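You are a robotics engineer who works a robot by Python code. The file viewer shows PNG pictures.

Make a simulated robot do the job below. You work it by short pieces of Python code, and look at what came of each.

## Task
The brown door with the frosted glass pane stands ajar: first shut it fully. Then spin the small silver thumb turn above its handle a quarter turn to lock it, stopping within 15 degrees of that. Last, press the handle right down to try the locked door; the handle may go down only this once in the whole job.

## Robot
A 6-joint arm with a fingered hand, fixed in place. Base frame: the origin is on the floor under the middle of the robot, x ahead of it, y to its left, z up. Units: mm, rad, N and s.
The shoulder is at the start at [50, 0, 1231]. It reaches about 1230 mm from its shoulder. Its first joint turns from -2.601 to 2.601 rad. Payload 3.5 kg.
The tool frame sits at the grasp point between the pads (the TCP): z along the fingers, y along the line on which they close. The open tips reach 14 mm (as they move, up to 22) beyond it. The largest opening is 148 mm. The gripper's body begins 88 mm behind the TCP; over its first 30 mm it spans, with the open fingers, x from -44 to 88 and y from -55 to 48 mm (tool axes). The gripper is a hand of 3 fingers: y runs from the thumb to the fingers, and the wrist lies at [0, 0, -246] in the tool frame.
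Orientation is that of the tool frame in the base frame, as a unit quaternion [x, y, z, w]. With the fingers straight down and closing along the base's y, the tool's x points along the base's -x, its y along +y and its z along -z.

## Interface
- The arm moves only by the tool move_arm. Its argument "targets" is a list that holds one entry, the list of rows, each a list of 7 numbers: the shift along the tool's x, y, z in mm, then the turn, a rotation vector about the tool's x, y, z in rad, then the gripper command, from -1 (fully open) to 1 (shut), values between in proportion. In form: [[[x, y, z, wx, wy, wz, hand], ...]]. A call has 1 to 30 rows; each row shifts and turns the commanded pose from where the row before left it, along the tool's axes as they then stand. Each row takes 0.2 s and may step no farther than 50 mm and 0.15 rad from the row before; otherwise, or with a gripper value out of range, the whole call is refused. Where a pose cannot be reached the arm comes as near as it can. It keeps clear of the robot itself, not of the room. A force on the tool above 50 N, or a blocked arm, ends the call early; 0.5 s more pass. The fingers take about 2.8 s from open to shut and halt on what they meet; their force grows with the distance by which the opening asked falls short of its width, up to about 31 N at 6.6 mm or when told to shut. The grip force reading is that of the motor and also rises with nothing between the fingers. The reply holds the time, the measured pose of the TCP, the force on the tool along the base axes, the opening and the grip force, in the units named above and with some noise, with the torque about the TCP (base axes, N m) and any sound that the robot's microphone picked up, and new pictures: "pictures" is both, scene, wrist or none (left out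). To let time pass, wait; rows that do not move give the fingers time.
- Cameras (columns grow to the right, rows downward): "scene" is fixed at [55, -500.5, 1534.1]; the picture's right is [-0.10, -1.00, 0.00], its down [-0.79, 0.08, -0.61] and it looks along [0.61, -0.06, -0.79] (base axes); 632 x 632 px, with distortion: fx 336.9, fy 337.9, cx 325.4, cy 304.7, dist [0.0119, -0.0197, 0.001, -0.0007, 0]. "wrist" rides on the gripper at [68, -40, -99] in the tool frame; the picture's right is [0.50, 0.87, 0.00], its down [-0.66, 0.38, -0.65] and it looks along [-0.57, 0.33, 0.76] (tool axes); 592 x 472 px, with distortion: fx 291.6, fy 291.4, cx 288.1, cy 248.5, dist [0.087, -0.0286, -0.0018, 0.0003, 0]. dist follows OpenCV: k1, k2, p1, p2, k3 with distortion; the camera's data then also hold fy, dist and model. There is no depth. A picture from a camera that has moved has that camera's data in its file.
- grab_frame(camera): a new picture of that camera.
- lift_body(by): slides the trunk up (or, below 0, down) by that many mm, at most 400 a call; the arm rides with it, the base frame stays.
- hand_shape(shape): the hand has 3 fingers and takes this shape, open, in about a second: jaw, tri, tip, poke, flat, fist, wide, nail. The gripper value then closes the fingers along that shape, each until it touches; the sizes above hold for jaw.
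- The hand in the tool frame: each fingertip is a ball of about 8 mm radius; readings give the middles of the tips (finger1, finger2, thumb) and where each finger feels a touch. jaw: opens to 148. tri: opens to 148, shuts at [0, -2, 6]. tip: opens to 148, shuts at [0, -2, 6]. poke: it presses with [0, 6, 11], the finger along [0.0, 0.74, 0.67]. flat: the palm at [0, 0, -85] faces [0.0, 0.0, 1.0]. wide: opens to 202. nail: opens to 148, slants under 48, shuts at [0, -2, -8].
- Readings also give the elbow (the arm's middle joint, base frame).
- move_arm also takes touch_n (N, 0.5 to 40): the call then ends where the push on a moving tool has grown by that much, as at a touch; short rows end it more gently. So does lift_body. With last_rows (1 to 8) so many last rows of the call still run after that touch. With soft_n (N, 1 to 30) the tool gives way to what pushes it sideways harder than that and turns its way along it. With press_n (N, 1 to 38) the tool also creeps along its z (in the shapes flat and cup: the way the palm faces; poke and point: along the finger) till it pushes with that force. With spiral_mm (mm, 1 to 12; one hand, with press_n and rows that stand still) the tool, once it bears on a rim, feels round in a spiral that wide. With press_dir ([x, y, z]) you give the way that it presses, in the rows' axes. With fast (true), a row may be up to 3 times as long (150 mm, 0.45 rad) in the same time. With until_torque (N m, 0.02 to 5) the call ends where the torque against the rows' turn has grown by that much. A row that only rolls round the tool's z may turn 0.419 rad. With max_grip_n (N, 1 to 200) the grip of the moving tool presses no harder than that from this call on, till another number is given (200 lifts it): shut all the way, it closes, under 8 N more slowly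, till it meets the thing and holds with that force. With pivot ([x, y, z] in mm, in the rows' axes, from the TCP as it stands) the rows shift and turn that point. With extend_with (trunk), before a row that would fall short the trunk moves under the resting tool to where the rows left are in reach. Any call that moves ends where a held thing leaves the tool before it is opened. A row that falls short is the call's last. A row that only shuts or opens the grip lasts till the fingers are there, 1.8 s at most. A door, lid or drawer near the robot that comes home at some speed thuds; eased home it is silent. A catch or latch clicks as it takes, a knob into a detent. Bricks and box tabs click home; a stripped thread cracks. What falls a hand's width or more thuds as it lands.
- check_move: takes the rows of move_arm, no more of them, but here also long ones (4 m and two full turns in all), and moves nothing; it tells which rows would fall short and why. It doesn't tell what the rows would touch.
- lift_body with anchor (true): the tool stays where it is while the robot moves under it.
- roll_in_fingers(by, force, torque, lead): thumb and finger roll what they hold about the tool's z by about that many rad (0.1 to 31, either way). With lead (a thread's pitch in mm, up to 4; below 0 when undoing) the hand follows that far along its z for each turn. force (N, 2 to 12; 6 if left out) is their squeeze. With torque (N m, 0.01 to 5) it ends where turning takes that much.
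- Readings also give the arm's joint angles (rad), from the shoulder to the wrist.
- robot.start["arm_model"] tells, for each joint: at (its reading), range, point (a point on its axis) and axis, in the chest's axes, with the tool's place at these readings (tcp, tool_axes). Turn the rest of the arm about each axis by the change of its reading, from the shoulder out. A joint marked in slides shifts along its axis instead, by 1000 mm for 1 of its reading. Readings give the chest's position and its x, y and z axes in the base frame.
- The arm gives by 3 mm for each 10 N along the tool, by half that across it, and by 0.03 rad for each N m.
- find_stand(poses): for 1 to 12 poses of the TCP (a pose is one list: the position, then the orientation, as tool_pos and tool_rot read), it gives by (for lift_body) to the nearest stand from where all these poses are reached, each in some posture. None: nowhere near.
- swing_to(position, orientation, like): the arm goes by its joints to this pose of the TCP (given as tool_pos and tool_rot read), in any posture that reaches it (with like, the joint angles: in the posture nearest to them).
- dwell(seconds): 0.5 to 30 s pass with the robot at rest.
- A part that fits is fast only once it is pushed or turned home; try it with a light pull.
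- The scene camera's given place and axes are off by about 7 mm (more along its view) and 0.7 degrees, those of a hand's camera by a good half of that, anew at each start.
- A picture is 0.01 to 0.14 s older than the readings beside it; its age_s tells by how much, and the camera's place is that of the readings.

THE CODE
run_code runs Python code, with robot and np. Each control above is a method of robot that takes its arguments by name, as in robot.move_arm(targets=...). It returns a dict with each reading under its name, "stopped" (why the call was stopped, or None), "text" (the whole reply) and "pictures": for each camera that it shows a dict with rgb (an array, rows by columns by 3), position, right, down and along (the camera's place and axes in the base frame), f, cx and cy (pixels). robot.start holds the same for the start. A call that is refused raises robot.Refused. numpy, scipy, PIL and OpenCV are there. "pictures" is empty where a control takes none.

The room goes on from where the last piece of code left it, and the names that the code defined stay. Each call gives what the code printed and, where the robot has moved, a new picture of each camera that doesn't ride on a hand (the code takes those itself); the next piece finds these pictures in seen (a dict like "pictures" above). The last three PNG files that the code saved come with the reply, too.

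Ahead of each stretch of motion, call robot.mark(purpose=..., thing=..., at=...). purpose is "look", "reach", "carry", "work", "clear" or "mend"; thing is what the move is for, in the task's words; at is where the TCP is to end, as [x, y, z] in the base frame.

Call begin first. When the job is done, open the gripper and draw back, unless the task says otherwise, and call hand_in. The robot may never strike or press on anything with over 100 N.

Request:
begin()

```text
The code runs in /workdir/runs/start0.
t: 0.0
tool_pos: [565.0, -21.1, 985.8]
tool_rot: [0.001, 1.0, 0.001, 0.0]
wrist_force: [-0.8, 0.0, 0.3]
wrist_torque: [0.0, 0.01, -0.01]
finger_gap: 147.8
grasp_force: 0.1
shape: jaw
fingertips: [[70.9, 41.0, 6.1], [-71.5, 41.2, 5.5], [0.3, -82.6, 5.5]]
joint angles: [0.04, 0.0, 0.038, 0.037, 0.0, -1.571, -1.611]
elbow: [464.6, -16.3, 1231.7]
trunk travel left (down, up): [-746.0, 224.0]
chest position: [0.8, -0.2, 1230.9]
chest axes: [[1.0, 0.0, 0.0], [0.0, 1.0, 0.0], [0.0, 0.0, 1.0]]
at 0 s; pictures: scene
```

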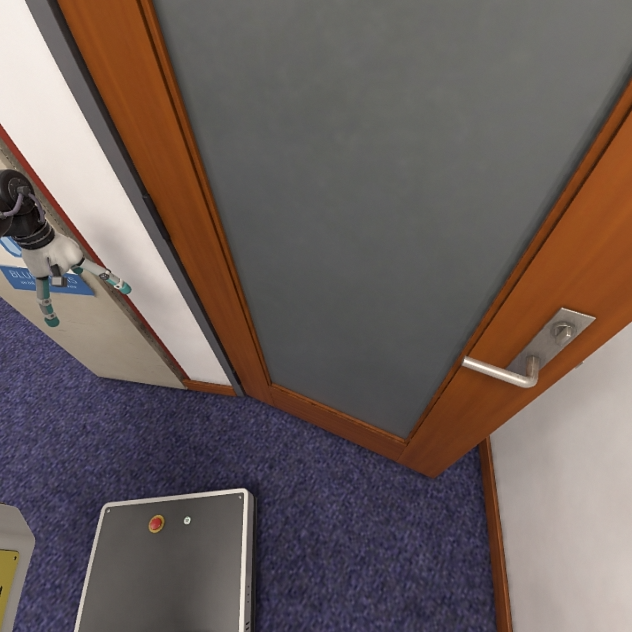

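```python
import numpy as np, cv2
from PIL import Image
s=robot.start
for k,v in s.items():
    if k not in('pictures',): print(k, v)
for k,p in s['pictures'].items():
    print(k,{a:b for a,b in p.items() if a!='rgb'})
r=robot.grab_frame(camera='scene'); sc0=r['pictures']['scene']
r=robot.grab_frame(camera='wrist'); w0=r['pictures']['wrist']
print({a:b for a,b in w0.items() if a!='rgb'})
Image.fromarray(sc0['rgb']).resize((1264,1264),Image.LANCZOS).save('sc0.png')
Image.fromarray(w0['rgb']).resize((1184,944),Image.LANCZOS).save('w0.png')
Image.fromarray(sc0['rgb'][280:420,450:632]).resize((182*7,140*7),Image.BICUBIC).save('sc0z.png')
```

```text
stopped None
text t: 0.0
tool_pos: [565.0, -21.1, 985.8]
tool_rot: [0.001, 1.0, 0.001, 0.0]
wrist_force: [-0.8, 0.0, 0.3]
wrist_torque: [0.0, 0.01, -0.01]
finger_gap: 147.8
grasp_force: 0.1
shape: jaw
fingertips: [[70.9, 41.0, 6.1], [-71.5, 41.2, 5.5], [0.3, -82.6, 5.5]]
joint angles: [0.04, 0.0, 0.038, 0.037, 0.0, -1.571, -1.611]
elbow: [464.6, -16.3, 1231.7]
trunk travel left (down, up): [-746.0, 224.0]
chest position: [0.8, -0.2, 1230.9]
chest axes: [[1.0, 0.0, 0.0], [0.0, 1.0, 0.0], [0.0, 0.0, 1.0]]
t 0.0
tool_pos [565.0, -21.1, 985.8]
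tool_rot [0.001, 1.0, 0.001, 0.0]
wrist_force [-0.8, 0.0, 0.3]
wrist_torque [0.0, 0.01, -0.01]
finger_gap 147.8
grasp_force 0.1
shape jaw
fingertips [[70.9, 41.0, 6.1], [-71.5, 41.2, 5.5], [0.3, -82.6, 5.5]]
joint angles [0.04, 0.0, 0.038, 0.037, 0.0, -1.571, -1.611]
elbow [464.6, -16.3, 1231.7]
trunk travel left (down, up) [-746.0, 224.0]
chest position [0.8, -0.2, 1230.9]
chest axes [[1.0, 0.0, 0.0], [0.0, 1.0, 0.0], [0.0, 0.0, 1.0]]
arm_model {'at': [0.04067, 0.0, 0.03875, 0.03613, 0.0, -1.5708, -1.61146], 'range': [[-2.56563, 2.56563], [0.0, 0.0], [0.0, 0.27925], [0.0, 0.27925], [-2.86234, 2.86234], [-2.00713, 2.00713], [-3.00197, 3.00197]], 'point': [[50.0, -0.1, -109.9], [50.0, -0.1, 0.1], [408.5, -14.6, 0.1], [464.6, -16.9, 0.1], [464.6, -16.9, 0.1], [564.5, -21.0, 0.1], [564.5, -21.0, -64.9]], 'axis': [[0.0, 0.0, -1.0], [0.0, 0.0, 0.0], [0.9992, -0.0406, 0.0], [0.9992, -0.0406, 0.0], [0.9992, -0.0406, 0.0], [-0.0406, -0.9992, 0.0], [0.0, 0.0, -1.0]], 'slides': [False, False, True, True, False, False, False], 'tcp': [564.5, -21.0, -245.6], 'tool_axes': [[-1.0, -0.0001, 0.0], [-0.0001, 1.0, 0.0], [0.0, 0.0, -1.0]]}
scene {'position': array([  55. , -500.5, 1534.1]), 'right': array([-0.0988, -0.9951,  0.    ]), 'down': array([-0.7886,  0.0783, -0.6099]), 'along': array([ 0.6069, -0.0602, -0.7925]), 'f': 336.9, 'cx': 325.4, 'cy': 304.7, 'fy': 337.9, 'dist': array([ 0.0119, -0.0197,  0.001 , -0.0007,  0.    ]), 'model': 'radial', 'age_s': 0.085}
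wrist {'position': array([ 496.5,  -60.3, 1083.9]), 'right': array([-5.010e-01,  8.654e-01, -5.000e-04]), 'down': array([0.6552, 0.3798, 0.6531]), 'along': array([ 0.5654,  0.3268, -0.7573]), 'f': 291.6, 'cx': 288.1, 'cy': 248.5, 'fy': 291.4, 'dist': array([ 0.087 , -0.0286, -0.0018,  0.0003,  0.    ]), 'model': 'radial', 'age_s': 0.076}
{'position': array([ 496.5,  -60.3, 1083.9]), 'right': array([-5.010e-01,  8.654e-01, -5.000e-04]), 'down': array([0.6552, 0.3798, 0.6531]), 'along': array([ 0.5654,  0.3268, -0.7573]), 'f': 291.6, 'cx': 288.1, 'cy': 248.5, 'fy': 291.4, 'dist': array([ 0.087 , -0.0286, -0.0018,  0.0003,  0.    ]), 'model': 'radial', 'age_s': 0.076}
at 0 s; pictures: sc0.png, w0.png, sc0z.png
```

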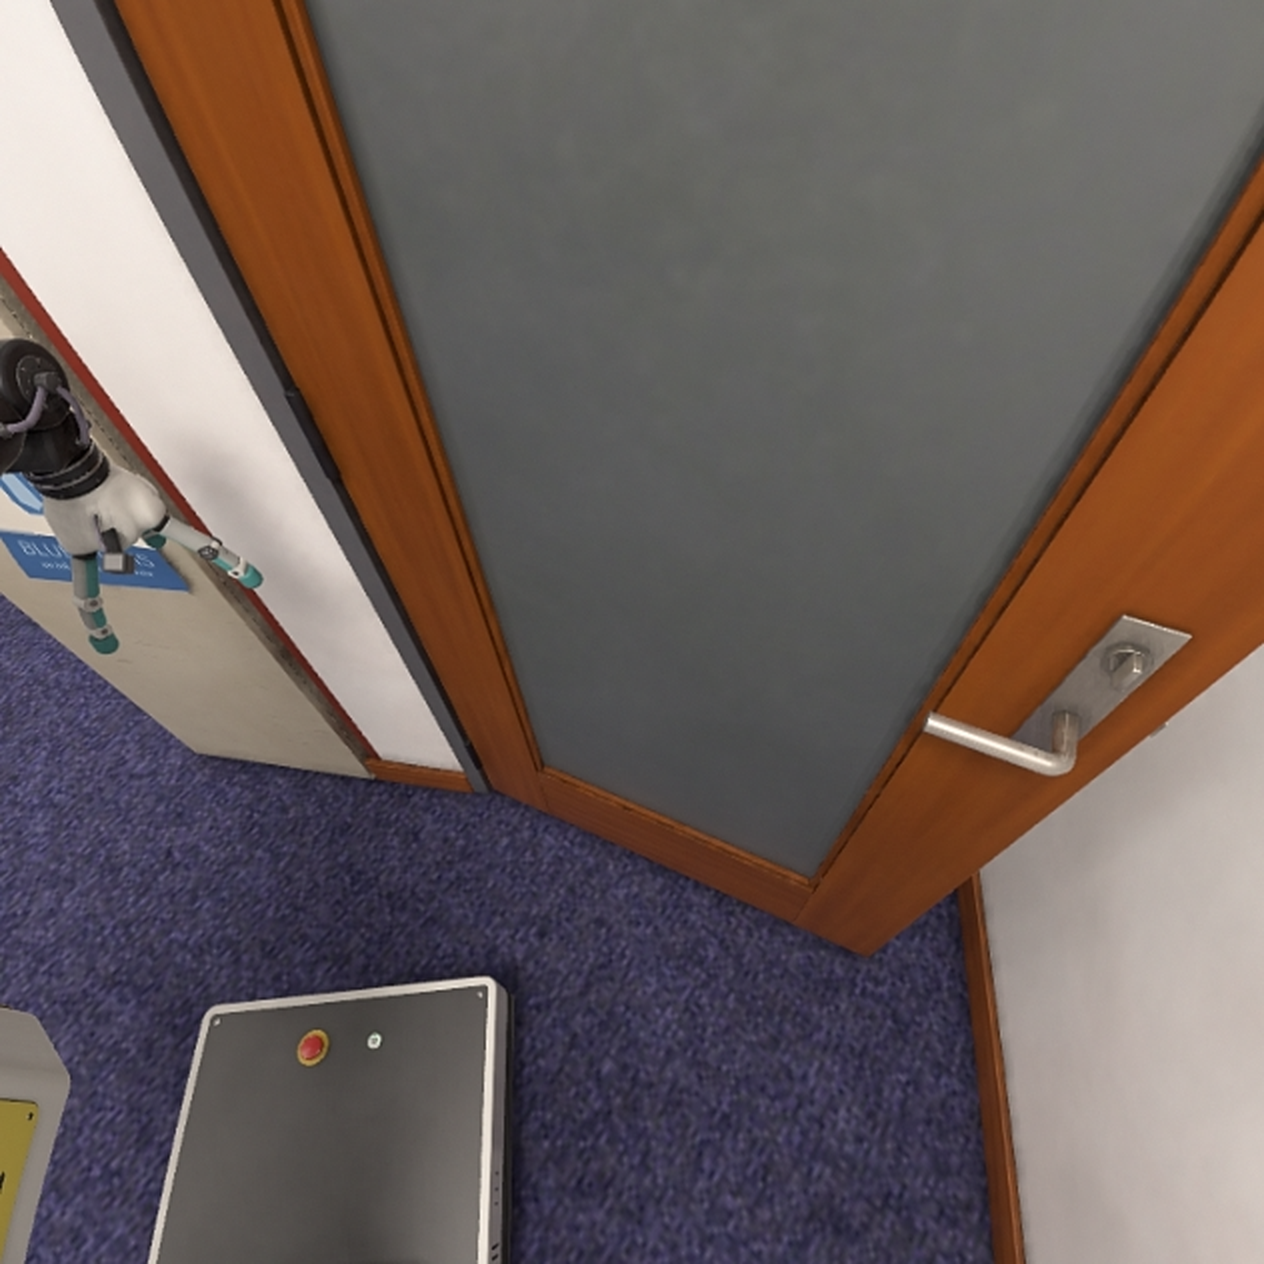

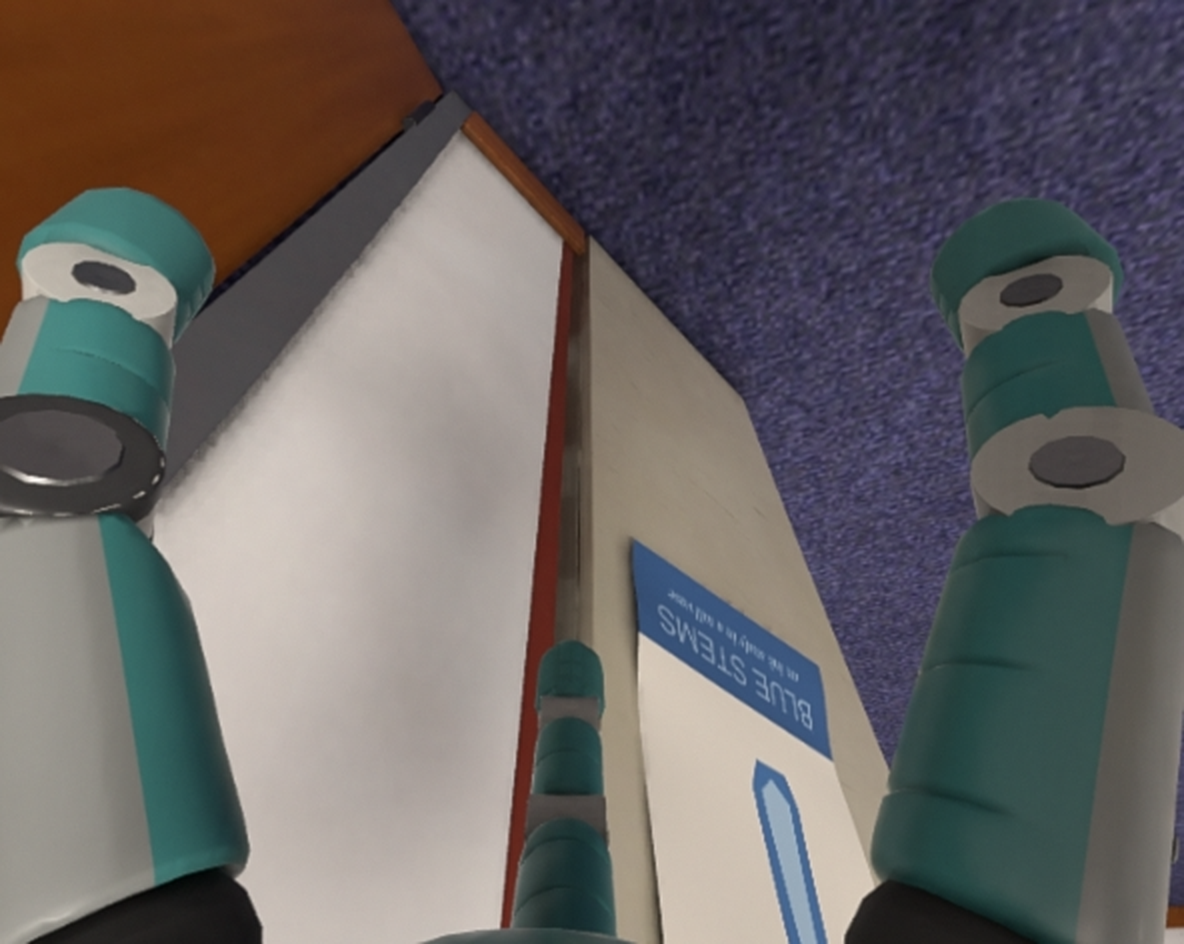

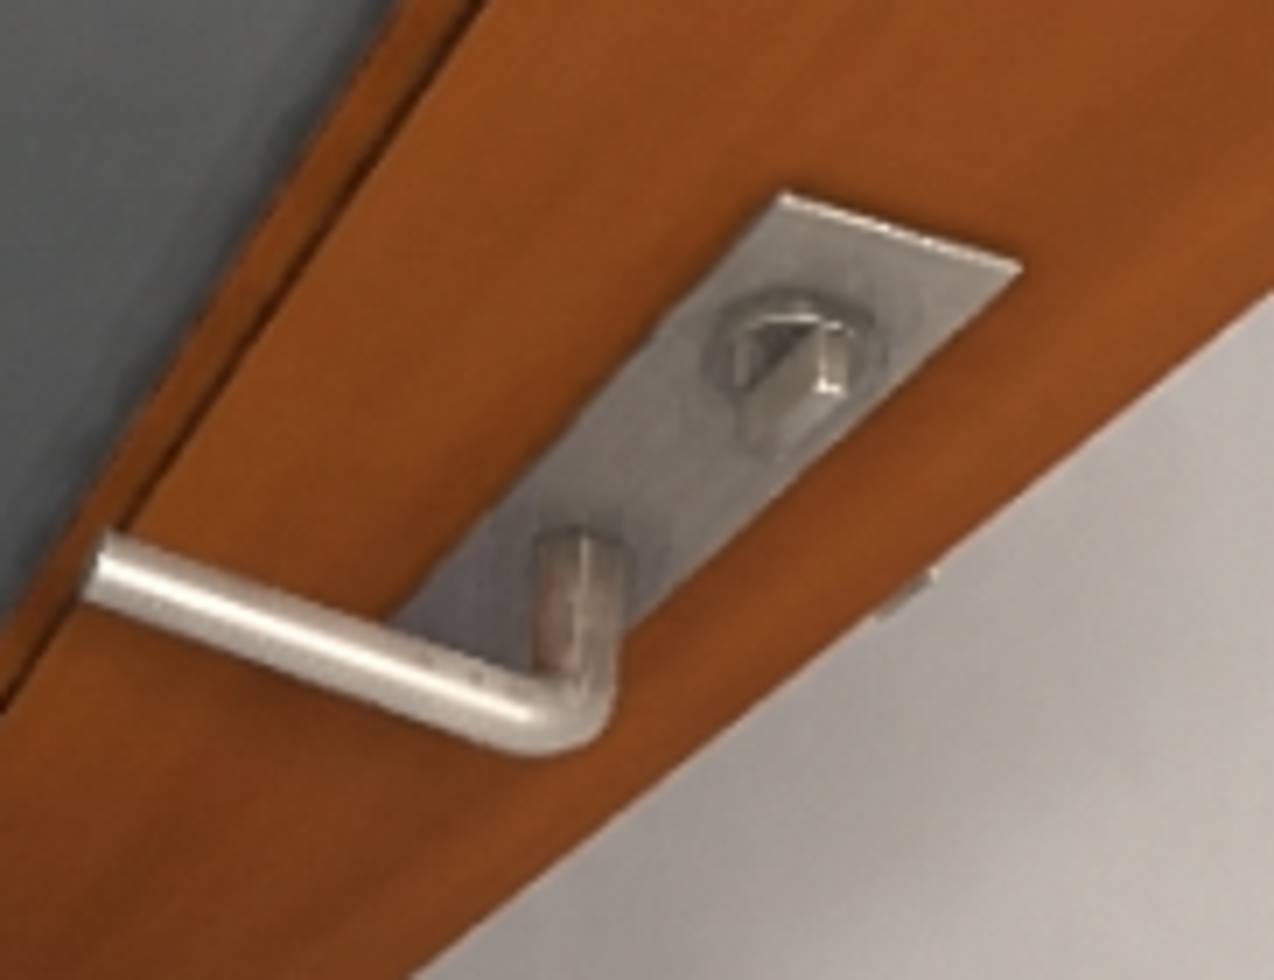

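```python
from scipy.spatial.transform import Rotation as Rot
np.set_printoptions(precision=2,suppress=True,linewidth=150)
def Kof(c): return np.array([[c['f'],0,c['cx']],[0,c['fy'],c['cy']],[0,0,1.]])
def ray(c,u,v):
    p=cv2.undistortPointsIter(np.array([[[u,v]]],float),Kof(c),np.array(c['dist']),None,None,(3,100,1e-9))[0,0]
    d=p[0]*np.array(c['right'])+p[1]*np.array(c['down'])+np.array(c['along'])
    return d/np.linalg.norm(d)
def hit(c,u,v,p0,n):
    d=ray(c,u,v); o=np.array(c['position']); n=np.array(n,float)
    return o+d*((np.array(p0)-o)@n/(d@n))
def proj(c,P):
    P=np.atleast_2d(P)-np.array(c['position'])
    X=np.stack([P@c['right'],P@c['down'],P@c['along']],1)
    return cv2.projectPoints(X,np.zeros(3),np.zeros(3),Kof(c),np.array(c['dist']))[0][:,0]
def tri(obs):
    A=np.zeros((3,3));b=np.zeros(3)
    for c,u,v in obs:
        d=ray(c,u,v);M=np.eye(3)-np.outer(d,d);A+=M;b+=M@np.array(c['position'])
    P=np.linalg.solve(A,b)
    return P,[proj(c,P)[0]-[u,v] for c,u,v in obs]
def h2(u,v): return ((u+.5)/2-.5,(v+.5)/2-.5)
for n,(u,v) in dict(doorL=(495,792),doorR=(869,956),frameL=(472,793),frameR=(490,793),skL=(374,779),panelL=(197,753),skside1=(960,905),skside2=(995,1260),baseFL=(208,1008),baseFR=(497,978)).items():
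    print(n,hit(sc0,*h2(u,v),[0,0,0],[0,0,1]),hit(sc0,*h2(u,v),[0,0,10],[0,0,1]))
for n,(u,v) in dict(door_a=(390,0),doorL=(443,92),frameR=(455,92),frameL=(472,110),skL=(588,236),panelL=(746,397)).items():
    print('w',n,hit(w0,*h2(u,v),[0,0,0],[0,0,1]))
def crop(c,u0,v0,u1,v1,s,name,pts=None):
    im=Image.fromarray(c['rgb'][v0:v1,u0:u1]).resize(((u1-u0)*s,(v1-v0)*s),Image.BICUBIC)
    im=np.array(im)
    if pts is not None:
        for u,v in pts: cv2.circle(im,(int((u-u0+.5)*s),int((v-v0+.5)*s)),3,(0,255,0),-1)
    Image.fromarray(im).save(name)
crop(sc0,160,340,310,440,8,'a.png')
crop(sc0,380,400,530,500,8,'b.png')
```

```text
doorL [ 725.15 -193.95    0.  ] [ 720.78 -195.95   10.  ]
doorR [ 294.54 -974.73    0.  ] [ 292.98 -971.64   10.  ]
frameL [ 728.14 -139.82    0.  ] [ 723.75 -142.17   10.  ]
frameR [ 723.85 -182.26    0.  ] [ 719.49 -184.34   10.  ]
skL [787.23  96.48   0.  ] [782.45  92.58  10.  ]
panelL [899.69 540.97   0.  ] [894.18 534.18  10.  ]
skside1 [  371.48 -1198.54     0.  ] [  369.42 -1193.99    10.  ]
skside2 [ -179.86 -1053.       0.  ] [ -178.33 -1049.39    10.  ]
baseFL [331.68 352.7    0.  ] [329.88 347.13  10.  ]
baseFR [ 330.18 -214.82    0.  ] [ 328.38 -216.69   10.  ]
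w door_a [ 654.15 -266.33    0.  ]
w doorL [ 712.18 -167.88    0.  ]
w frameR [ 702.99 -152.47    0.  ]
w frameL [ 710.27 -122.12    0.  ]
w skL [773.58 122.1    0.  ]
w panelL [882.9  576.85   0.  ]
at 0 s; pictures: a.png, b.png
```

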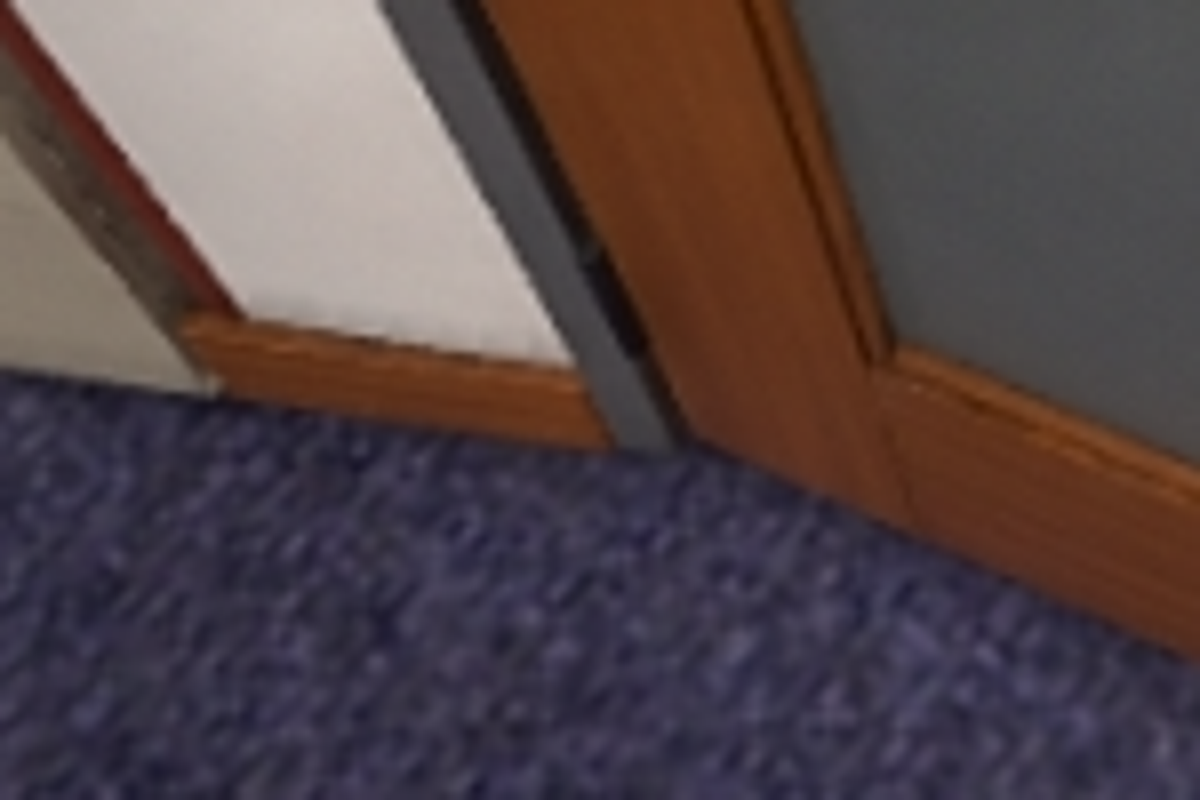

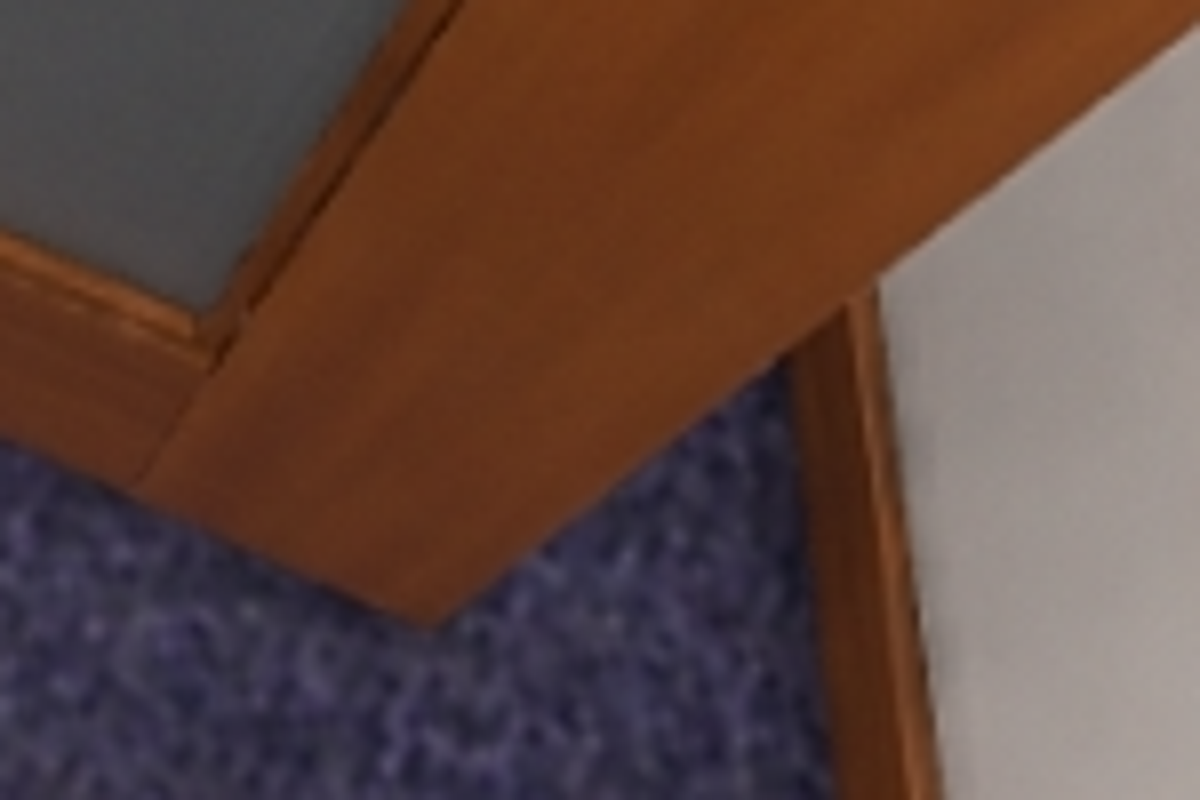

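```python
H=np.array([721.,-196,0]); E=np.array([293.,-971.6,0])
def frame(a):
    a=np.radians(a); return np.array([np.cos(a),-np.sin(a),0]),np.array([-np.sin(a),-np.cos(a),0]) # n (into door), t (hinge->edge)
a0=np.degrees(np.arctan2(H[0]-E[0],H[1]-E[1])); print(a0)
n0,t0=frame(a0)
def z7(u,v): return (450+(u+.5)/7-.5,280+(v+.5)/7-.5)
def dc(P,n=n0,t=t0): return np.array([(P-H)@t,-(P-H)@n,P[2]])
for nm,(u,v),off in [('plTL',(780,195),3),('plTR',(1022,267),3),('plL',(385,622),3),('plR',(625,640),3),('rose',(795,350),5),('tt_top',(828,388),28),('tt_bot',(768,450),28),('ttbase top',(832,330),10),('neck',(583,565),3),('bend',(570,715),55),('tip',(97,565),55),('bend',(570,715),62),('tip',(97,565),62),('edge',(1274,292),0),('edge',(412,980),0),('latch',(905,595),-20),('mould',(490,0),0),('mould',(0,715),0)]:
    P=hit(sc0,*z7(u,v),H-n0*off,n0); print(nm,P,dc(P))
for nm,(u,v) in [('edgeL',(115,0)),('edgeL',(300,395)),('edgeL',(470,740)),('gl',(300,0)),('gl',(543,765)),('glR',(813,878)),('glR',(1264,120))]:
    P=hit(sc0,*h2(u,v),H,n0); print(nm,P,dc(P))
```

```text
28.891268474335444
plTL [ 332.18 -894.39 1118.63] [ 799.33    3.   1118.63]
plTR [ 308.56 -937.19 1118.47] [ 848.21    3.   1118.47]
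plL [ 332.81 -893.25  913.57] [798.02   3.   913.57]
plR [ 307.96 -938.28  942.83] [849.45   3.   942.83]
rose [ 318.09 -915.79 1074.84] [ 824.87    5.   1074.84]
tt_top [ 298.64 -903.42 1090.81] [ 823.44   28.   1090.81]
tt_bot [ 298.27 -904.09 1064.85] [ 824.2    28.   1064.85]
ttbase top [ 313.71 -913.37 1089.98] [ 824.86   10.   1089.98]
neck [ 318.97 -918.33  968.9 ] [826.66   3.   968.9 ]
bend [ 275.31 -889.82  975.83] [822.8   55.   975.83]
tip [ 331.46 -788.08  969.51] [706.59  55.   969.51]
bend [ 271.26 -882.67  986.08] [818.49  62.   986.08]
tip [ 326.38 -782.79  979.89] [704.42  62.   979.89]
edge [ 290.53 -976.08 1129.34] [ 890.97    0.   1129.34]
edge [ 291.3  -974.69  708.21] [889.38  -0.   708.21]
latch [ 300.99 -998.51  970.78] [905.55 -20.   970.78]
mould [ 370.28 -831.56 1147.3 ] [ 725.91   -0.   1147.3 ]
mould [ 370.85 -830.52  782.27] [724.72   0.   782.27]
edgeL [ 732.01 -176.05 1427.12] [ -22.79    0.   1427.12]
edgeL [ 730.31 -179.12 1089.28] [ -19.28    0.   1089.28]
edgeL [ 722.7  -192.92  273.94] [ -3.52  -0.   273.94]
gl [ 645.69 -332.48 1433.75] [ 155.88   -0.   1433.75]
gl [ 638.46 -345.58  303.79] [170.84  -0.   303.79]
glR [ 377.38 -818.69  305.18] [711.21   0.   305.18]
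glR [ 381.58 -811.09 1434.1 ] [ 702.52    0.   1434.1 ]
at 0 s; pictures: none, as the robot has not moved
```

```python
for d in (20,40,60,100,200,-40,-100,-200):
    r=robot.check_move(targets=[[[0,0,d,0,0,0,-1]]]); print(d,r['text'])
def Rn(a,roll=0,pitch=0):
    n,t=frame(a); R=np.stack([[0,0,1.],t,n],1)
    return R@Rot.from_rotvec([0,-np.radians(pitch),0]).as_matrix()@Rot.from_rotvec([0,0,np.radians(roll)]).as_matrix()
def q(R): return Rot.from_matrix(R).as_quat()
def door(a,s,off,z):
    n,t=frame(a); return H+t*s-n*off+np.array([0,0,z])
for P,R in [(door(29,800,100,1190),Rn(29)),(door(14.5,800,10,1190),Rn(14.5)),(door(14.5,825,20,1075),Rn(14.5)),(door(14.5,825,20,1075),Rn(14.5,90)),(door(14.5,730,50,990),Rn(14.5,90))]:
    print(P,robot.find_stand(poses=[list(P)+list(q(R))])['text'])
print(Rn(0,0,20))
```

```text
20 would fall short: row 1 (row 1: the arm can't take that pose from this posture; short by 20.0 mm and 0.0 rad; no clear posture reaches the last pose from here; with extend_with the robot looks for a place from which the rows are in reach)
fingertips at the last pose, as now bent (base frame): [[493.0, 20.0, 959.0], [635.0, 20.0, 959.0], [564.0, -103.0, 959.0]]
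40 would fall short: row 1 (row 1: the arm can't take that pose from this posture; short by 39.0 mm and 0.0 rad; no clear posture reaches the last pose from here; with extend_with the robot looks for a place from which the rows are in reach)
fingertips at the last pose, as now bent (base frame): [[493.0, 20.0, 939.0], [635.0, 20.0, 939.0], [564.0, -103.0, 939.0]]
60 would fall short: row 1 (row 1: the arm can't take that pose from this posture; short by 60.0 mm and 0.0 rad; no clear posture reaches the last pose from here; with extend_with the robot looks for a place from which the rows are in reach)
fingertips at the last pose, as now bent (base frame): [[493.0, 20.0, 919.0], [635.0, 20.0, 919.0], [564.0, -103.0, 919.0]]
100 would fall short: row 1 (row 1: the arm can't take that pose from this posture; short by 99.0 mm and 0.0 rad; the last pose is in reach with the trunk moved by -100.0 mm; with extend_with the robot looks for a place from which the rows are in reach)
fingertips at the last pose, as now bent (base frame): [[493.0, 20.0, 879.0], [635.0, 20.0, 879.0], [564.0, -103.0, 879.0]]
200 would fall short: row 1 (row 1: the arm can't take that pose from this posture; short by 199.0 mm and 0.0 rad; the last pose is in reach with the trunk moved by -200.0 mm; with extend_with the robot looks for a place from which the rows are in reach)
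fingertips at the last pose, as now bent (base frame): [[493.0, 20.0, 779.0], [635.0, 20.0, 779.0], [564.0, -103.0, 779.0]]
-40 would fall short: row 1 (row 1: the arm can't take that pose from this posture; short by 41.0 mm and 0.0 rad; no clear posture reaches the last pose from here; with extend_with the robot looks for a place from which the rows are in reach)
fingertips at the last pose, as now bent (base frame): [[493.0, 20.0, 1019.0], [635.0, 20.0, 1019.0], [564.0, -103.0, 1019.0]]
-100 would fall short: row 1 (row 1: the arm can't take that pose from this posture; short by 101.0 mm and 0.0 rad; the last pose is in reach with the trunk moved by 100.0 mm; with extend_with the robot looks for a place from which the rows are in reach)
fingertips at the last pose, as now bent (base frame): [[493.0, 20.0, 1079.0], [635.0, 20.0, 1079.0], [564.0, -103.0, 1079.0]]
-200 would fall short: row 1 (row 1: the arm can't take that pose from this posture; short by 201.0 mm and 0.0 rad; the last pose is in reach with the trunk moved by 200.0 mm; with extend_with the robot looks for a place from which the rows are in reach)
fingertips at the last pose, as now bent (base frame): [[493.0, 20.0, 1179.0], [635.0, 20.0, 1179.0], [564.0, -103.0, 1179.0]]
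[ 245.69 -847.21 1190.  ] by: None
[ 511.01 -968.01 1190.  ] by: None
[ 495.07 -989.71 1075.  ] by: None
[ 495.07 -989.71 1075.  ] by: None
[ 489.82 -890.23  990.  ] by: None
[[ 0.34  0.    0.94]
 [ 0.   -1.    0.  ]
 [ 0.94  0.   -0.34]]
at 0 s; pictures: scene
```

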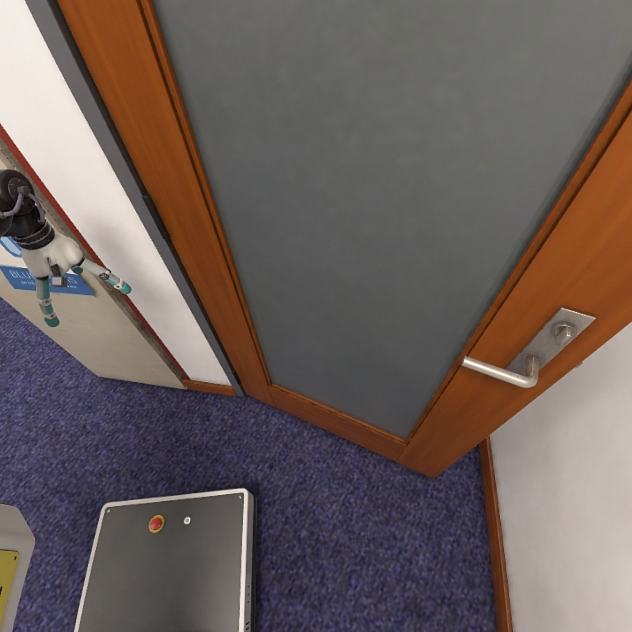

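```python
am=s['arm_model']
def FK(qs,chest=np.array([0.8,-0.2,1230.9]),pts=False):
    T=np.eye(4); out=[]
    for i in range(7):
        d=qs[i]-am['at'][i]; ax=np.array(am['axis'][i]); p=np.array(am['point'][i]); M=np.eye(4)
        out.append((T@np.r_[p,1])[:3]+chest)
        if np.linalg.norm(ax)<.5: continue
        ax=ax/np.linalg.norm(ax)
        if am['slides'][i]: M[:3,3]=ax*d*1000
        else:
            Rm=Rot.from_rotvec(ax*d).as_matrix(); M[:3,:3]=Rm; M[:3,3]=p-Rm@p
        T=T@M
    P=(T@np.r_[am['tcp'],1])[:3]+chest; R=T[:3,:3]@np.array(am['tool_axes']).T
    return (P,R,out) if pts else (P,R)
from scipy.optimize import least_squares
def IK(P,R,x0=(1.3,0.2,1.57,-1.1,0,0)):
    def f(x):
        p,r=FK([x[0],0,x[1],x[1],x[2],x[3],x[4]],np.array([0.8,-0.2,1230.9+x[5]]))
        return np.r_[p-P,300*Rot.from_matrix(r.T@R).as_rotvec()]
    o=least_squares(f,x0,x_scale=[1,1,1,1,1,300]); return o.x,o.cost
for P,R in [(door(29,800,100,1231),Rn(29)),(door(14.5,800,10,1231),Rn(14.5)),(door(14.5,800,10,1181),Rn(14.5)),(door(14.5,825,20,1081),Rn(14.5)),(door(14.5,825,20,1081),Rn(14.5,90)),(door(14.5,825,20,1071),Rn(14.5,90)),(door(14.5,730,50,981),Rn(14.5,90))]:
    print(P,robot.find_stand(poses=[list(P)+list(q(R))])['text'],IK(P,R))
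for d in (2,4,6,10,-5,-10):
    r=robot.check_move(targets=[[[0,0,d,0,0,0,-1]]]); print(d,r['text'])
print(robot.check_move(targets=[[[0,0,0,0,0,0,-1]]]).keys())
```

```text
[ 245.69 -847.21 1231.  ] by: 0.0 (array([ 1.6 ,  0.14,  1.57, -1.09,  0.  ,  0.04]), np.float64(3.682309191825142e-26))
[ 511.01 -968.01 1231.  ] by: None (array([ 1.33,  0.25,  1.57, -1.08,  0.  ,  0.04]), np.float64(4.529408801349572e-27))
[ 511.01 -968.01 1181.  ] by: None (array([  1.33,   0.25,   1.57,  -1.08,   0.  , -49.96]), np.float64(1.3401019830839584e-25))
[ 495.07 -989.71 1081.  ] by: None (array([   1.35,    0.26,    1.57,   -1.1 ,    0.  , -149.96]), np.float64(4.2025080766280725e-26))
[ 495.07 -989.71 1081.  ] by: None (array([   1.35,    0.26,    1.57,   -1.1 ,    1.57, -149.96]), np.float64(2.8223687115844715e-26))
[ 495.07 -989.71 1071.  ] by: None (array([   1.35,    0.26,    1.57,   -1.1 ,    1.57, -159.96]), np.float64(5.737423972928508e-23))
[ 489.82 -890.23  981.  ] by: None (array([   1.33,    0.21,    1.57,   -1.08,    1.57, -249.96]), np.float64(4.800257162488245e-24))
2 every row is in reach
fingertips at the last pose, as now bent (base frame): [[493.0, 20.0, 977.0], [635.0, 20.0, 977.0], [564.0, -103.0, 977.0]]
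4 would fall short: row 1 (row 1: the arm can't take that pose from this posture; short by 4.0 mm and 0.0 rad; no clear posture reaches the last pose from here; with extend_with the robot looks for a place from which the rows are in reach)
fingertips at the last pose, as now bent (base frame): [[493.0, 20.0, 975.0], [635.0, 20.0, 975.0], [564.0, -103.0, 975.0]]
6 would fall short: row 1 (row 1: the arm can't take that pose from this posture; short by 6.0 mm and 0.0 rad; no clear posture reaches the last pose from here; with extend_with the robot looks for a place from which the rows are in reach)
fingertips at the last pose, as now bent (base frame): [[493.0, 20.0, 973.0], [635.0, 20.0, 973.0], [564.0, -103.0, 973.0]]
10 would fall short: row 1 (row 1: the arm can't take that pose from this posture; short by 10.0 mm and 0.0 rad; no clear posture reaches the last pose from here; with extend_with the robot looks for a place from which the rows are in reach)
fingertips at the last pose, as now bent (base frame): [[493.0, 20.0, 969.0], [635.0, 20.0, 969.0], [564.0, -103.0, 969.0]]
-5 would fall short: row 1 (row 1: the arm can't take that pose from this posture; short by 5.0 mm and 0.0 rad; no clear posture reaches the last pose from here; with extend_with the robot looks for a place from which the rows are in reach)
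fingertips at the last pose, as now bent (base frame): [[493.0, 20.0, 984.0], [635.0, 20.0, 984.0], [564.0, -103.0, 984.0]]
-10 would fall short: row 1 (row 1: the arm can't take that pose from this posture; short by 10.0 mm and 0.0 rad; no clear posture reaches the last pose from here; with extend_with the robot looks for a place from which the rows are in reach)
fingertips at the last pose, as now bent (base frame): [[493.0, 20.0, 989.0], [635.0, 20.0, 989.0], [564.0, -103.0, 989.0]]
dict_keys(['stopped', 'text', 'every row is in reach', 'fingertips at the last pose, as now bent (base frame)', 'pictures'])
at 0 s; pictures: scene
```

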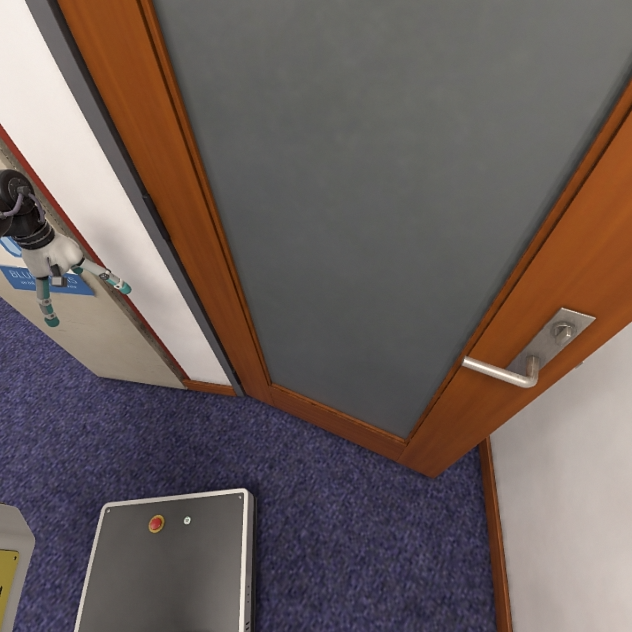

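```python
def pose(r): return np.array(r['tool_pos'],float),Rot.from_quat(r['tool_rot']).as_matrix()
def rows_from(P,R,poses,g):
    rows=[]
    for i,(p,r) in enumerate(poses):
        gi=g[i] if hasattr(g,'__len__') else g
        rows.append([float(x) for x in np.r_[R.T@(p-P),Rot.from_matrix(R.T@r).as_rotvec(),gi]]); P,R=p,r
    return rows
def J(x): return [x[0],0,x[1],x[1],x[2],x[3],x[4]]
x_s=np.array([0.04067,0.0374,0,-1.5708,-1.61146])
Ps,Rs=FK(J(x_s)); print(Ps,Rs)
xg,_=IK(door(29,800,100,1231),Rn(29)); xg=xg[:5]
def sm(u,a,b): 
    w=np.clip((u-a)/(b-a),0,1); return w*w*(3-2*w)
def path(u):
    x=x_s.copy()
    x[0]+=(xg[0]-x_s[0])*u
    x[1]+=(xg[1]-x_s[1])*sm(u,.5,1)
    x[2]+=(xg[2]-x_s[2])*sm(u,.4,1)
    x[3]+=(xg[3]-x_s[3])*sm(u,.5,1)
    x[4]+=(xg[4]-x_s[4])*sm(u,0,1)
    return x
poses=[FK(J(path(u))) for u in np.linspace(0,1,21)[1:]]
for tgt in [(door(14.5,800,10,1231),Rn(14.5)),(door(14.5,825,20,1231),Rn(14.5)),(door(14.5,825,0,1231),Rn(14.5)),(door(14.5,850,0,1231),Rn(14.5)),(door(14.5,870,0,1231),Rn(14.5))]:
    rows=rows_from(Ps,Rs,poses+[tgt,(tgt[0],Rn(14.5,90)),(tgt[0],Rn(14.5,-90))],-1)
    print(robot.check_move(targets=[rows])['text'])
```

```text
[565.22 -21.2  985.3 ] [[-1. -0.  0.]
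 [-0.  1.  0.]
 [ 0.  0. -1.]]
every row is in reach
fingertips at the last pose, as now bent (base frame): [[534.0, -901.0, 1272.0], [498.0, -1038.0, 1272.0], [516.0, -969.0, 1149.0]]
every row is in reach
fingertips at the last pose, as now bent (base frame): [[518.0, -922.0, 1272.0], [482.0, -1060.0, 1272.0], [500.0, -991.0, 1149.0]]
every row is in reach
fingertips at the last pose, as now bent (base frame): [[537.0, -927.0, 1272.0], [501.0, -1065.0, 1272.0], [519.0, -996.0, 1149.0]]
every row is in reach
fingertips at the last pose, as now bent (base frame): [[531.0, -952.0, 1272.0], [495.0, -1089.0, 1272.0], [513.0, -1020.0, 1149.0]]
would fall short: row 21, 22, 23 (row 21: joint 2, 3 at its end (1 is at the shoulder); short by 7.0 mm and 0.0 rad; no clear posture reaches the last pose from here; with extend_with the robot looks for a place from which the rows are in reach)
fingertips at the last pose, as now bent (base frame): [[526.0, -971.0, 1272.0], [490.0, -1108.0, 1272.0], [508.0, -1040.0, 1149.0]]
at 0 s; pictures: scene
```

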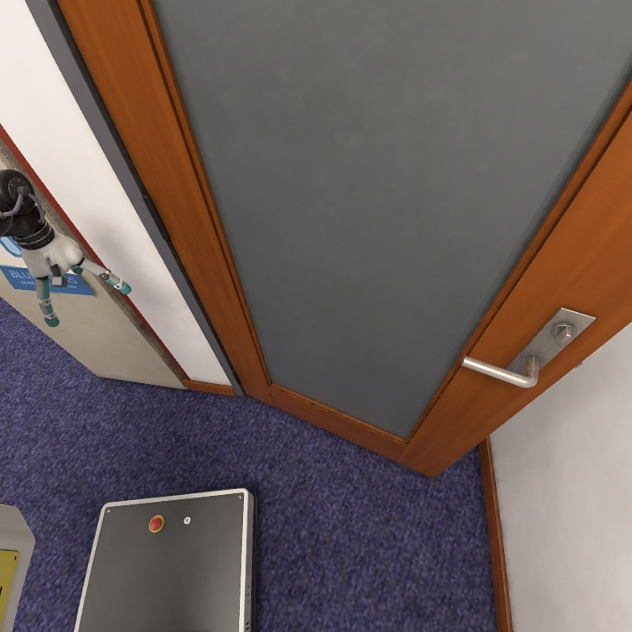

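```python
xg,_=IK(door(29,790,90,1231),Rn(29)); xg=xg[:5]
def path(u):
    x=x_s.copy()
    x[0]+=(xg[0]-x_s[0])*u
    x[1]+=(xg[1]-x_s[1])*sm(u,.55,1.0)
    x[2]+=(xg[2]-x_s[2])*sm(u,.35,1)
    x[3]+=(xg[3]-x_s[3])*sm(u,.45,1)
    x[4]+=(xg[4]-x_s[4])*sm(u,0,1)
    return x
def resample(fn,N,ease=3):
    us=np.linspace(0,1,400); ps=[fn(u) for u in us]
    d=[0]+[max(np.linalg.norm(ps[i+1][0]-ps[i][0])/50,Rot.from_matrix(ps[i][1].T@ps[i+1][1]).magnitude()/.15) for i in range(399)]
    S=np.cumsum(d); w=np.array([min(1,(i+1)/(ease+1),(N-i)/(ease+1)) for i in range(N)]); c=np.cumsum(w)/w.sum()*S[-1]
    print('units',S[-1],'max step',S[-1]/w.sum())
    return [fn(u) for u in np.interp(c,S,us)]
poses=resample(lambda u:FK(J(path(u))),30,2)
hp=np.array([[71,41,6],[-71,41,6],[0,-82,6],[68,-40,-99],[0,0,-246],[88,-55,-100],[88,48,-100]])
for p,R in poses:
    W=p+hp@R.T; D=np.array([dc(w) for w in W]); print(p,'min off door',D[:,1].min().round(),'s',D[:,0].max().round(),'zmin',D[:,2].min().round())
rows=rows_from(Ps,Rs,poses,-1); print(robot.check_move(targets=[rows])['text'])
```

```text
units 28.38133172183706 max step 1.0136189900656094
[564.26 -38.06 985.3 ] min off door 169.0 s 26.0 zmin 979.0
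[560.68 -71.65 985.3 ] min off door 150.0 s 53.0 zmin 979.0
[ 551.47 -120.26  985.3 ] min off door 126.0 s 95.0 zmin 979.0
[ 539.68 -161.73  985.3 ] min off door 108.0 s 139.0 zmin 979.0
[ 526.18 -197.97  985.3 ] min off door 96.0 s 178.0 zmin 979.0
[ 511.28 -230.56  985.3 ] min off door 89.0 s 212.0 zmin 979.0
[ 495.13 -260.37  985.3 ] min off door 86.0 s 242.0 zmin 979.0
[ 477.93 -287.74  985.3 ] min off door 87.0 s 269.0 zmin 979.0
[ 463.29 -308.44  985.37] min off door 90.0 s 287.0 zmin 978.0
[ 452.96 -322.26  985.96] min off door 95.0 s 296.0 zmin 975.0
[ 446.79 -331.83  987.71] min off door 100.0 s 298.0 zmin 973.0
[ 445.21 -340.26  991.16] min off door 102.0 s 309.0 zmin 972.0
[ 446.92 -348.77  996.7 ] min off door 101.0 s 333.0 zmin 973.0
[ 450.93 -358.51 1004.55] min off door 99.0 s 355.0 zmin 977.0
[ 458.09 -372.82 1014.78] min off door 92.0 s 377.0 zmin 983.0
[ 466.95 -392.21 1027.34] min off door 81.0 s 401.0 zmin 993.0
[ 475.87 -416.47 1042.1 ] min off door 68.0 s 426.0 zmin 1006.0
[ 483.46 -445.34 1058.85] min off door 46.0 s 452.0 zmin 1022.0
[ 488.5  -478.56 1077.32] min off door 24.0 s 480.0 zmin 1042.0
[ 489.89 -515.83 1097.19] min off door 4.0 s 510.0 zmin 1056.0
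[ 486.56 -556.82 1118.09] min off door -11.0 s 542.0 zmin 1071.0
[ 477.45 -600.91 1139.51] min off door -21.0 s 576.0 zmin 1087.0
[ 462.52 -644.88 1159.75] min off door -25.0 s 610.0 zmin 1103.0
[ 442.07 -687.38 1178.22] min off door -23.0 s 643.0 zmin 1117.0
[ 416.2  -727.7  1194.66] min off door -15.0 s 676.0 zmin 1130.0
[ 384.97 -764.99 1208.76] min off door 0.0 s 717.0 zmin 1141.0
[ 348.36 -798.09 1220.08] min off door 21.0 s 763.0 zmin 1151.0
[ 306.36 -825.2  1227.91] min off door 50.0 s 804.0 zmin 1157.0
[ 275.48 -838.53 1230.59] min off door 73.0 s 827.0 zmin 1160.0
[ 259.28 -843.32 1230.96] min off door 85.0 s 838.0 zmin 1160.0
every row is in reach
fingertips at the last pose, as now bent (base frame): [[244.0, -882.0, 1302.0], [244.0, -882.0, 1160.0], [303.0, -774.0, 1231.0]]
at 0 s; pictures: scene
```

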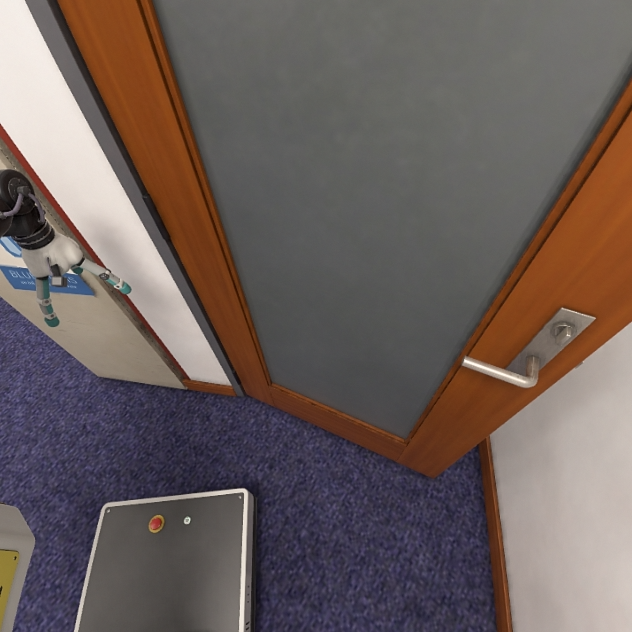

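```python
from scipy.optimize import minimize
from scipy.special import comb
xg,_=IK(door(29,790,100,1231),Rn(29)); xg=xg[:5]
def bez(C,u):
    n=len(C)-1; return sum(comb(n,i)*u**i*(1-u)**(n-i)*C[i] for i in range(n+1))
Tl=np.array(am['tool_axes']).T
def FKf(x):
    # fast model
    Rz=Rot.from_euler('z',-x[0]).as_matrix(); Rw=Rz@Rot.from_euler('XY',[x[2],-x[3]]).as_matrix()
    R=Rw@np.array([[0,0,1.],[0,1,0],[-1,0,0]])@Rot.from_euler('z',np.pi+x[4]+np.pi/2).as_matrix()
    W=np.array([50.8,-0.3,1231.0])+Rz@np.array([440+2000*x[1],0,0])
    return W+R[:,2]*245.7,R
for x in (x_s,xg): print(FKf(x)[0]-FK(J(x))[0],Rot.from_matrix(FKf(x)[1].T@FK(J(x))[1]).as_rotvec())
```

```text
[-0.05 -0.03  0.  ] [0.   0.   3.14]
[-0.09  0.03  0.04] [0.   0.   3.14]
at 0 s; pictures: none, as the robot has not moved
```

```python
def FKv(X):
    X=np.atleast_2d(X)
    Rz=Rot.from_euler('z',-X[:,0:1]).as_matrix(); Rw=Rz@Rot.from_euler('XY',np.c_[X[:,2],-X[:,3]]).as_matrix()
    R=Rw@np.array([[0,0,1.],[0,1,0],[-1,0,0]])@Rot.from_euler('z',X[:,4:5]+np.pi/2).as_matrix()
    W=np.array([50.8,-0.3,1231.0])+Rz[:,:,0]*(440+2000*X[:,1:2])
    return W+R[:,:,2]*245.7,R
print(Rot.from_matrix(FKv(xg)[1][0].T@FK(J(xg))[1]).as_rotvec())
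us=np.linspace(0,1,41); n=5
B=np.array([[comb(n,i)*u**i*(1-u)**(n-i) for i in range(n+1)] for u in us])
sc=np.array([1,.2,1,1,1])
def Cof(v): return np.vstack([x_s,v.reshape(-1,5)*sc,xg])
def cost(v,show=False):
    X=B@Cof(v); P,R=FKv(X)
    dp=np.linalg.norm(np.diff(P,axis=0),axis=1)/50; dr=(Rot.from_matrix(R[:-1]).inv()*Rot.from_matrix(R[1:])).magnitude()/.15
    Wp=P[:,None]+np.einsum('nij,kj->nki',R,hp); off=-(Wp-H)@n0
    L=(dp**4+dr**4)**.25
    if show: print(np.maximum(dp,dr).sum(),off.min(1).round(),X[::4])
    return (L**2).sum()*40/25+0.05*(np.clip(88-off,0,None)**2).sum()+1e5*(np.clip(0.012-X[:,1],0,None)**2).sum()+300*(np.diff(X/sc,2,axis=0)**2).sum()
v0=np.array([(x_s+(xg-x_s)*i/n)/sc for i in range(1,n)]).ravel()
o=minimize(cost,v0,method='BFGS'); cost(o.x,True); C=Cof(o.x)
def f1(u):
    P,R=FKv(bez(C,u)); return P[0],R[0]
poses=resample(f1,30,2)
rows=rows_from(Ps,Rs,poses,-1); print(robot.check_move(targets=[rows])['text'])
for p,R in poses[::2]:
    W=p+hp@R.T; D=np.array([dc(w) for w in W]); print(p,'min off door',D[:,1].min().round(),'s',D[:,0].max().round(),'zmin',D[:,2].min().round())
print(np.linalg.norm(np.array(rows)[:,:3],axis=1).max(),np.linalg.norm(np.array(rows)[:,3:6],axis=1).max())
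```

```text
[ 0. -0. -0.]
23.391728099435483 [179. 169. 159. 151. 143. 136. 129. 123. 117. 112. 108. 104. 100.  97.  94.  92.  91.  89.  89.  88.  88.  88.  89.  89.  90.  90.  91.  91.  92.
  92.  93.  93.  93.  94.  94.  94.  95.  95.  95.  96.  95.] [[ 0.04  0.04  0.   -1.57 -1.61]
 [ 0.33  0.03  0.24 -1.59 -1.64]
 [ 0.61  0.03  0.46 -1.64 -1.63]
 [ 0.86  0.04  0.68 -1.71 -1.56]
 [ 1.08  0.05  0.88 -1.77 -1.42]
 [ 1.25  0.06  1.07 -1.79 -1.23]
 [ 1.38  0.08  1.23 -1.76 -1.  ]
 [ 1.48  0.09  1.37 -1.67 -0.74]
 [ 1.54  0.11  1.48 -1.51 -0.49]
 [ 1.58  0.12  1.54 -1.31 -0.24]
 [ 1.59  0.14  1.57 -1.09  0.  ]]
units 23.391888343552672 max step 0.8354245836983097
every row is in reach
fingertips at the last pose, as now bent (base frame): [[235.0, -877.0, 1302.0], [235.0, -877.0, 1160.0], [294.0, -769.0, 1231.0]]
[562.66 -31.17 985.4 ] min off door 174.0 s 24.0 zmin 977.0
[547.94 -81.6  988.88] min off door 152.0 s 79.0 zmin 969.0
[ 527.11 -140.9   999.05] min off door 131.0 s 141.0 zmin 966.0
[ 505.   -197.41 1015.02] min off door 115.0 s 223.0 zmin 971.0
[ 482.58 -252.18 1035.86] min off door 102.0 s 313.0 zmin 982.0
[ 459.58 -306.87 1060.4 ] min off door 94.0 s 396.0 zmin 999.0
[ 435.55 -362.55 1087.22] min off door 89.0 s 470.0 zmin 1021.0
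[ 410.68 -419.48 1114.74] min off door 88.0 s 536.0 zmin 1047.0
[ 385.94 -477.45 1141.4 ] min off door 89.0 s 594.0 zmin 1076.0
[ 362.44 -536.23 1165.94] min off door 91.0 s 642.0 zmin 1105.0
[ 340.54 -595.8  1187.43] min off door 92.0 s 682.0 zmin 1135.0
[ 319.58 -656.15 1205.14] min off door 93.0 s 715.0 zmin 1164.0
[ 298.25 -717.09 1218.47] min off door 94.0 s 743.0 zmin 1166.0
[ 275.29 -778.09 1227.04] min off door 95.0 s 776.0 zmin 1164.0
[ 254.67 -828.45 1230.63] min off door 96.0 s 827.0 zmin 1161.0
34.23349511112238 0.12531389504231774
at 0 s; pictures: scene
```

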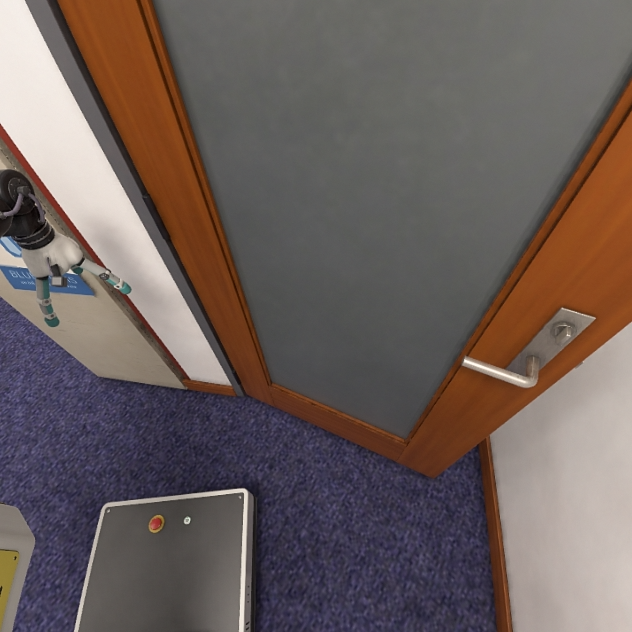

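```python
def show(r):
    print(r['text'])
def snap(name,scale=2):
    c=robot.grab_frame(camera='wrist')['pictures']['wrist']
    Image.fromarray(c['rgb']).resize((592*scale,472*scale),Image.LANCZOS).save(name+'.png'); return c
robot.mark(purpose='reach',thing='brown door',at=[float(v) for v in poses[-1][0]])
r=robot.move_arm(targets=[rows]); show(r); cmd=poses[-1]; print(cmd[0],q(cmd[1]))
w1=snap('w1')
```

```text
t: 6.5
tool_pos: [248.8, -837.7, 1231.0]
tool_rot: [0.683, -0.175, 0.687, 0.177]
wrist_force: [-0.9, 0.4, 0.1]
wrist_torque: [-0.05, 0.01, -0.01]
finger_gap: 147.8
grasp_force: 0.1
shape: jaw
fingertips: [[70.9, 41.0, 6.1], [-71.5, 41.2, 5.5], [0.3, -82.6, 5.5]]
joint angles: [1.592, 0.0, 0.141, 0.138, 1.576, -1.087, -0.003]
elbow: [35.5, -618.3, 1230.1]
joints allow a turn about the tool's z of: [2.967, -2.967]
trunk travel left (down, up): [-746.0, 224.0]
chest position: [1.5, -0.7, 1229.5]
chest axes: [[1.0, 0.0, 0.0001], [0.0, 1.0, 0.0], [-0.0001, 0.0, 1.0]]
[ 250.44 -838.43 1231.  ] [ 0.68 -0.18  0.68  0.18]
at 6 s; pictures: scene, w1.png
```

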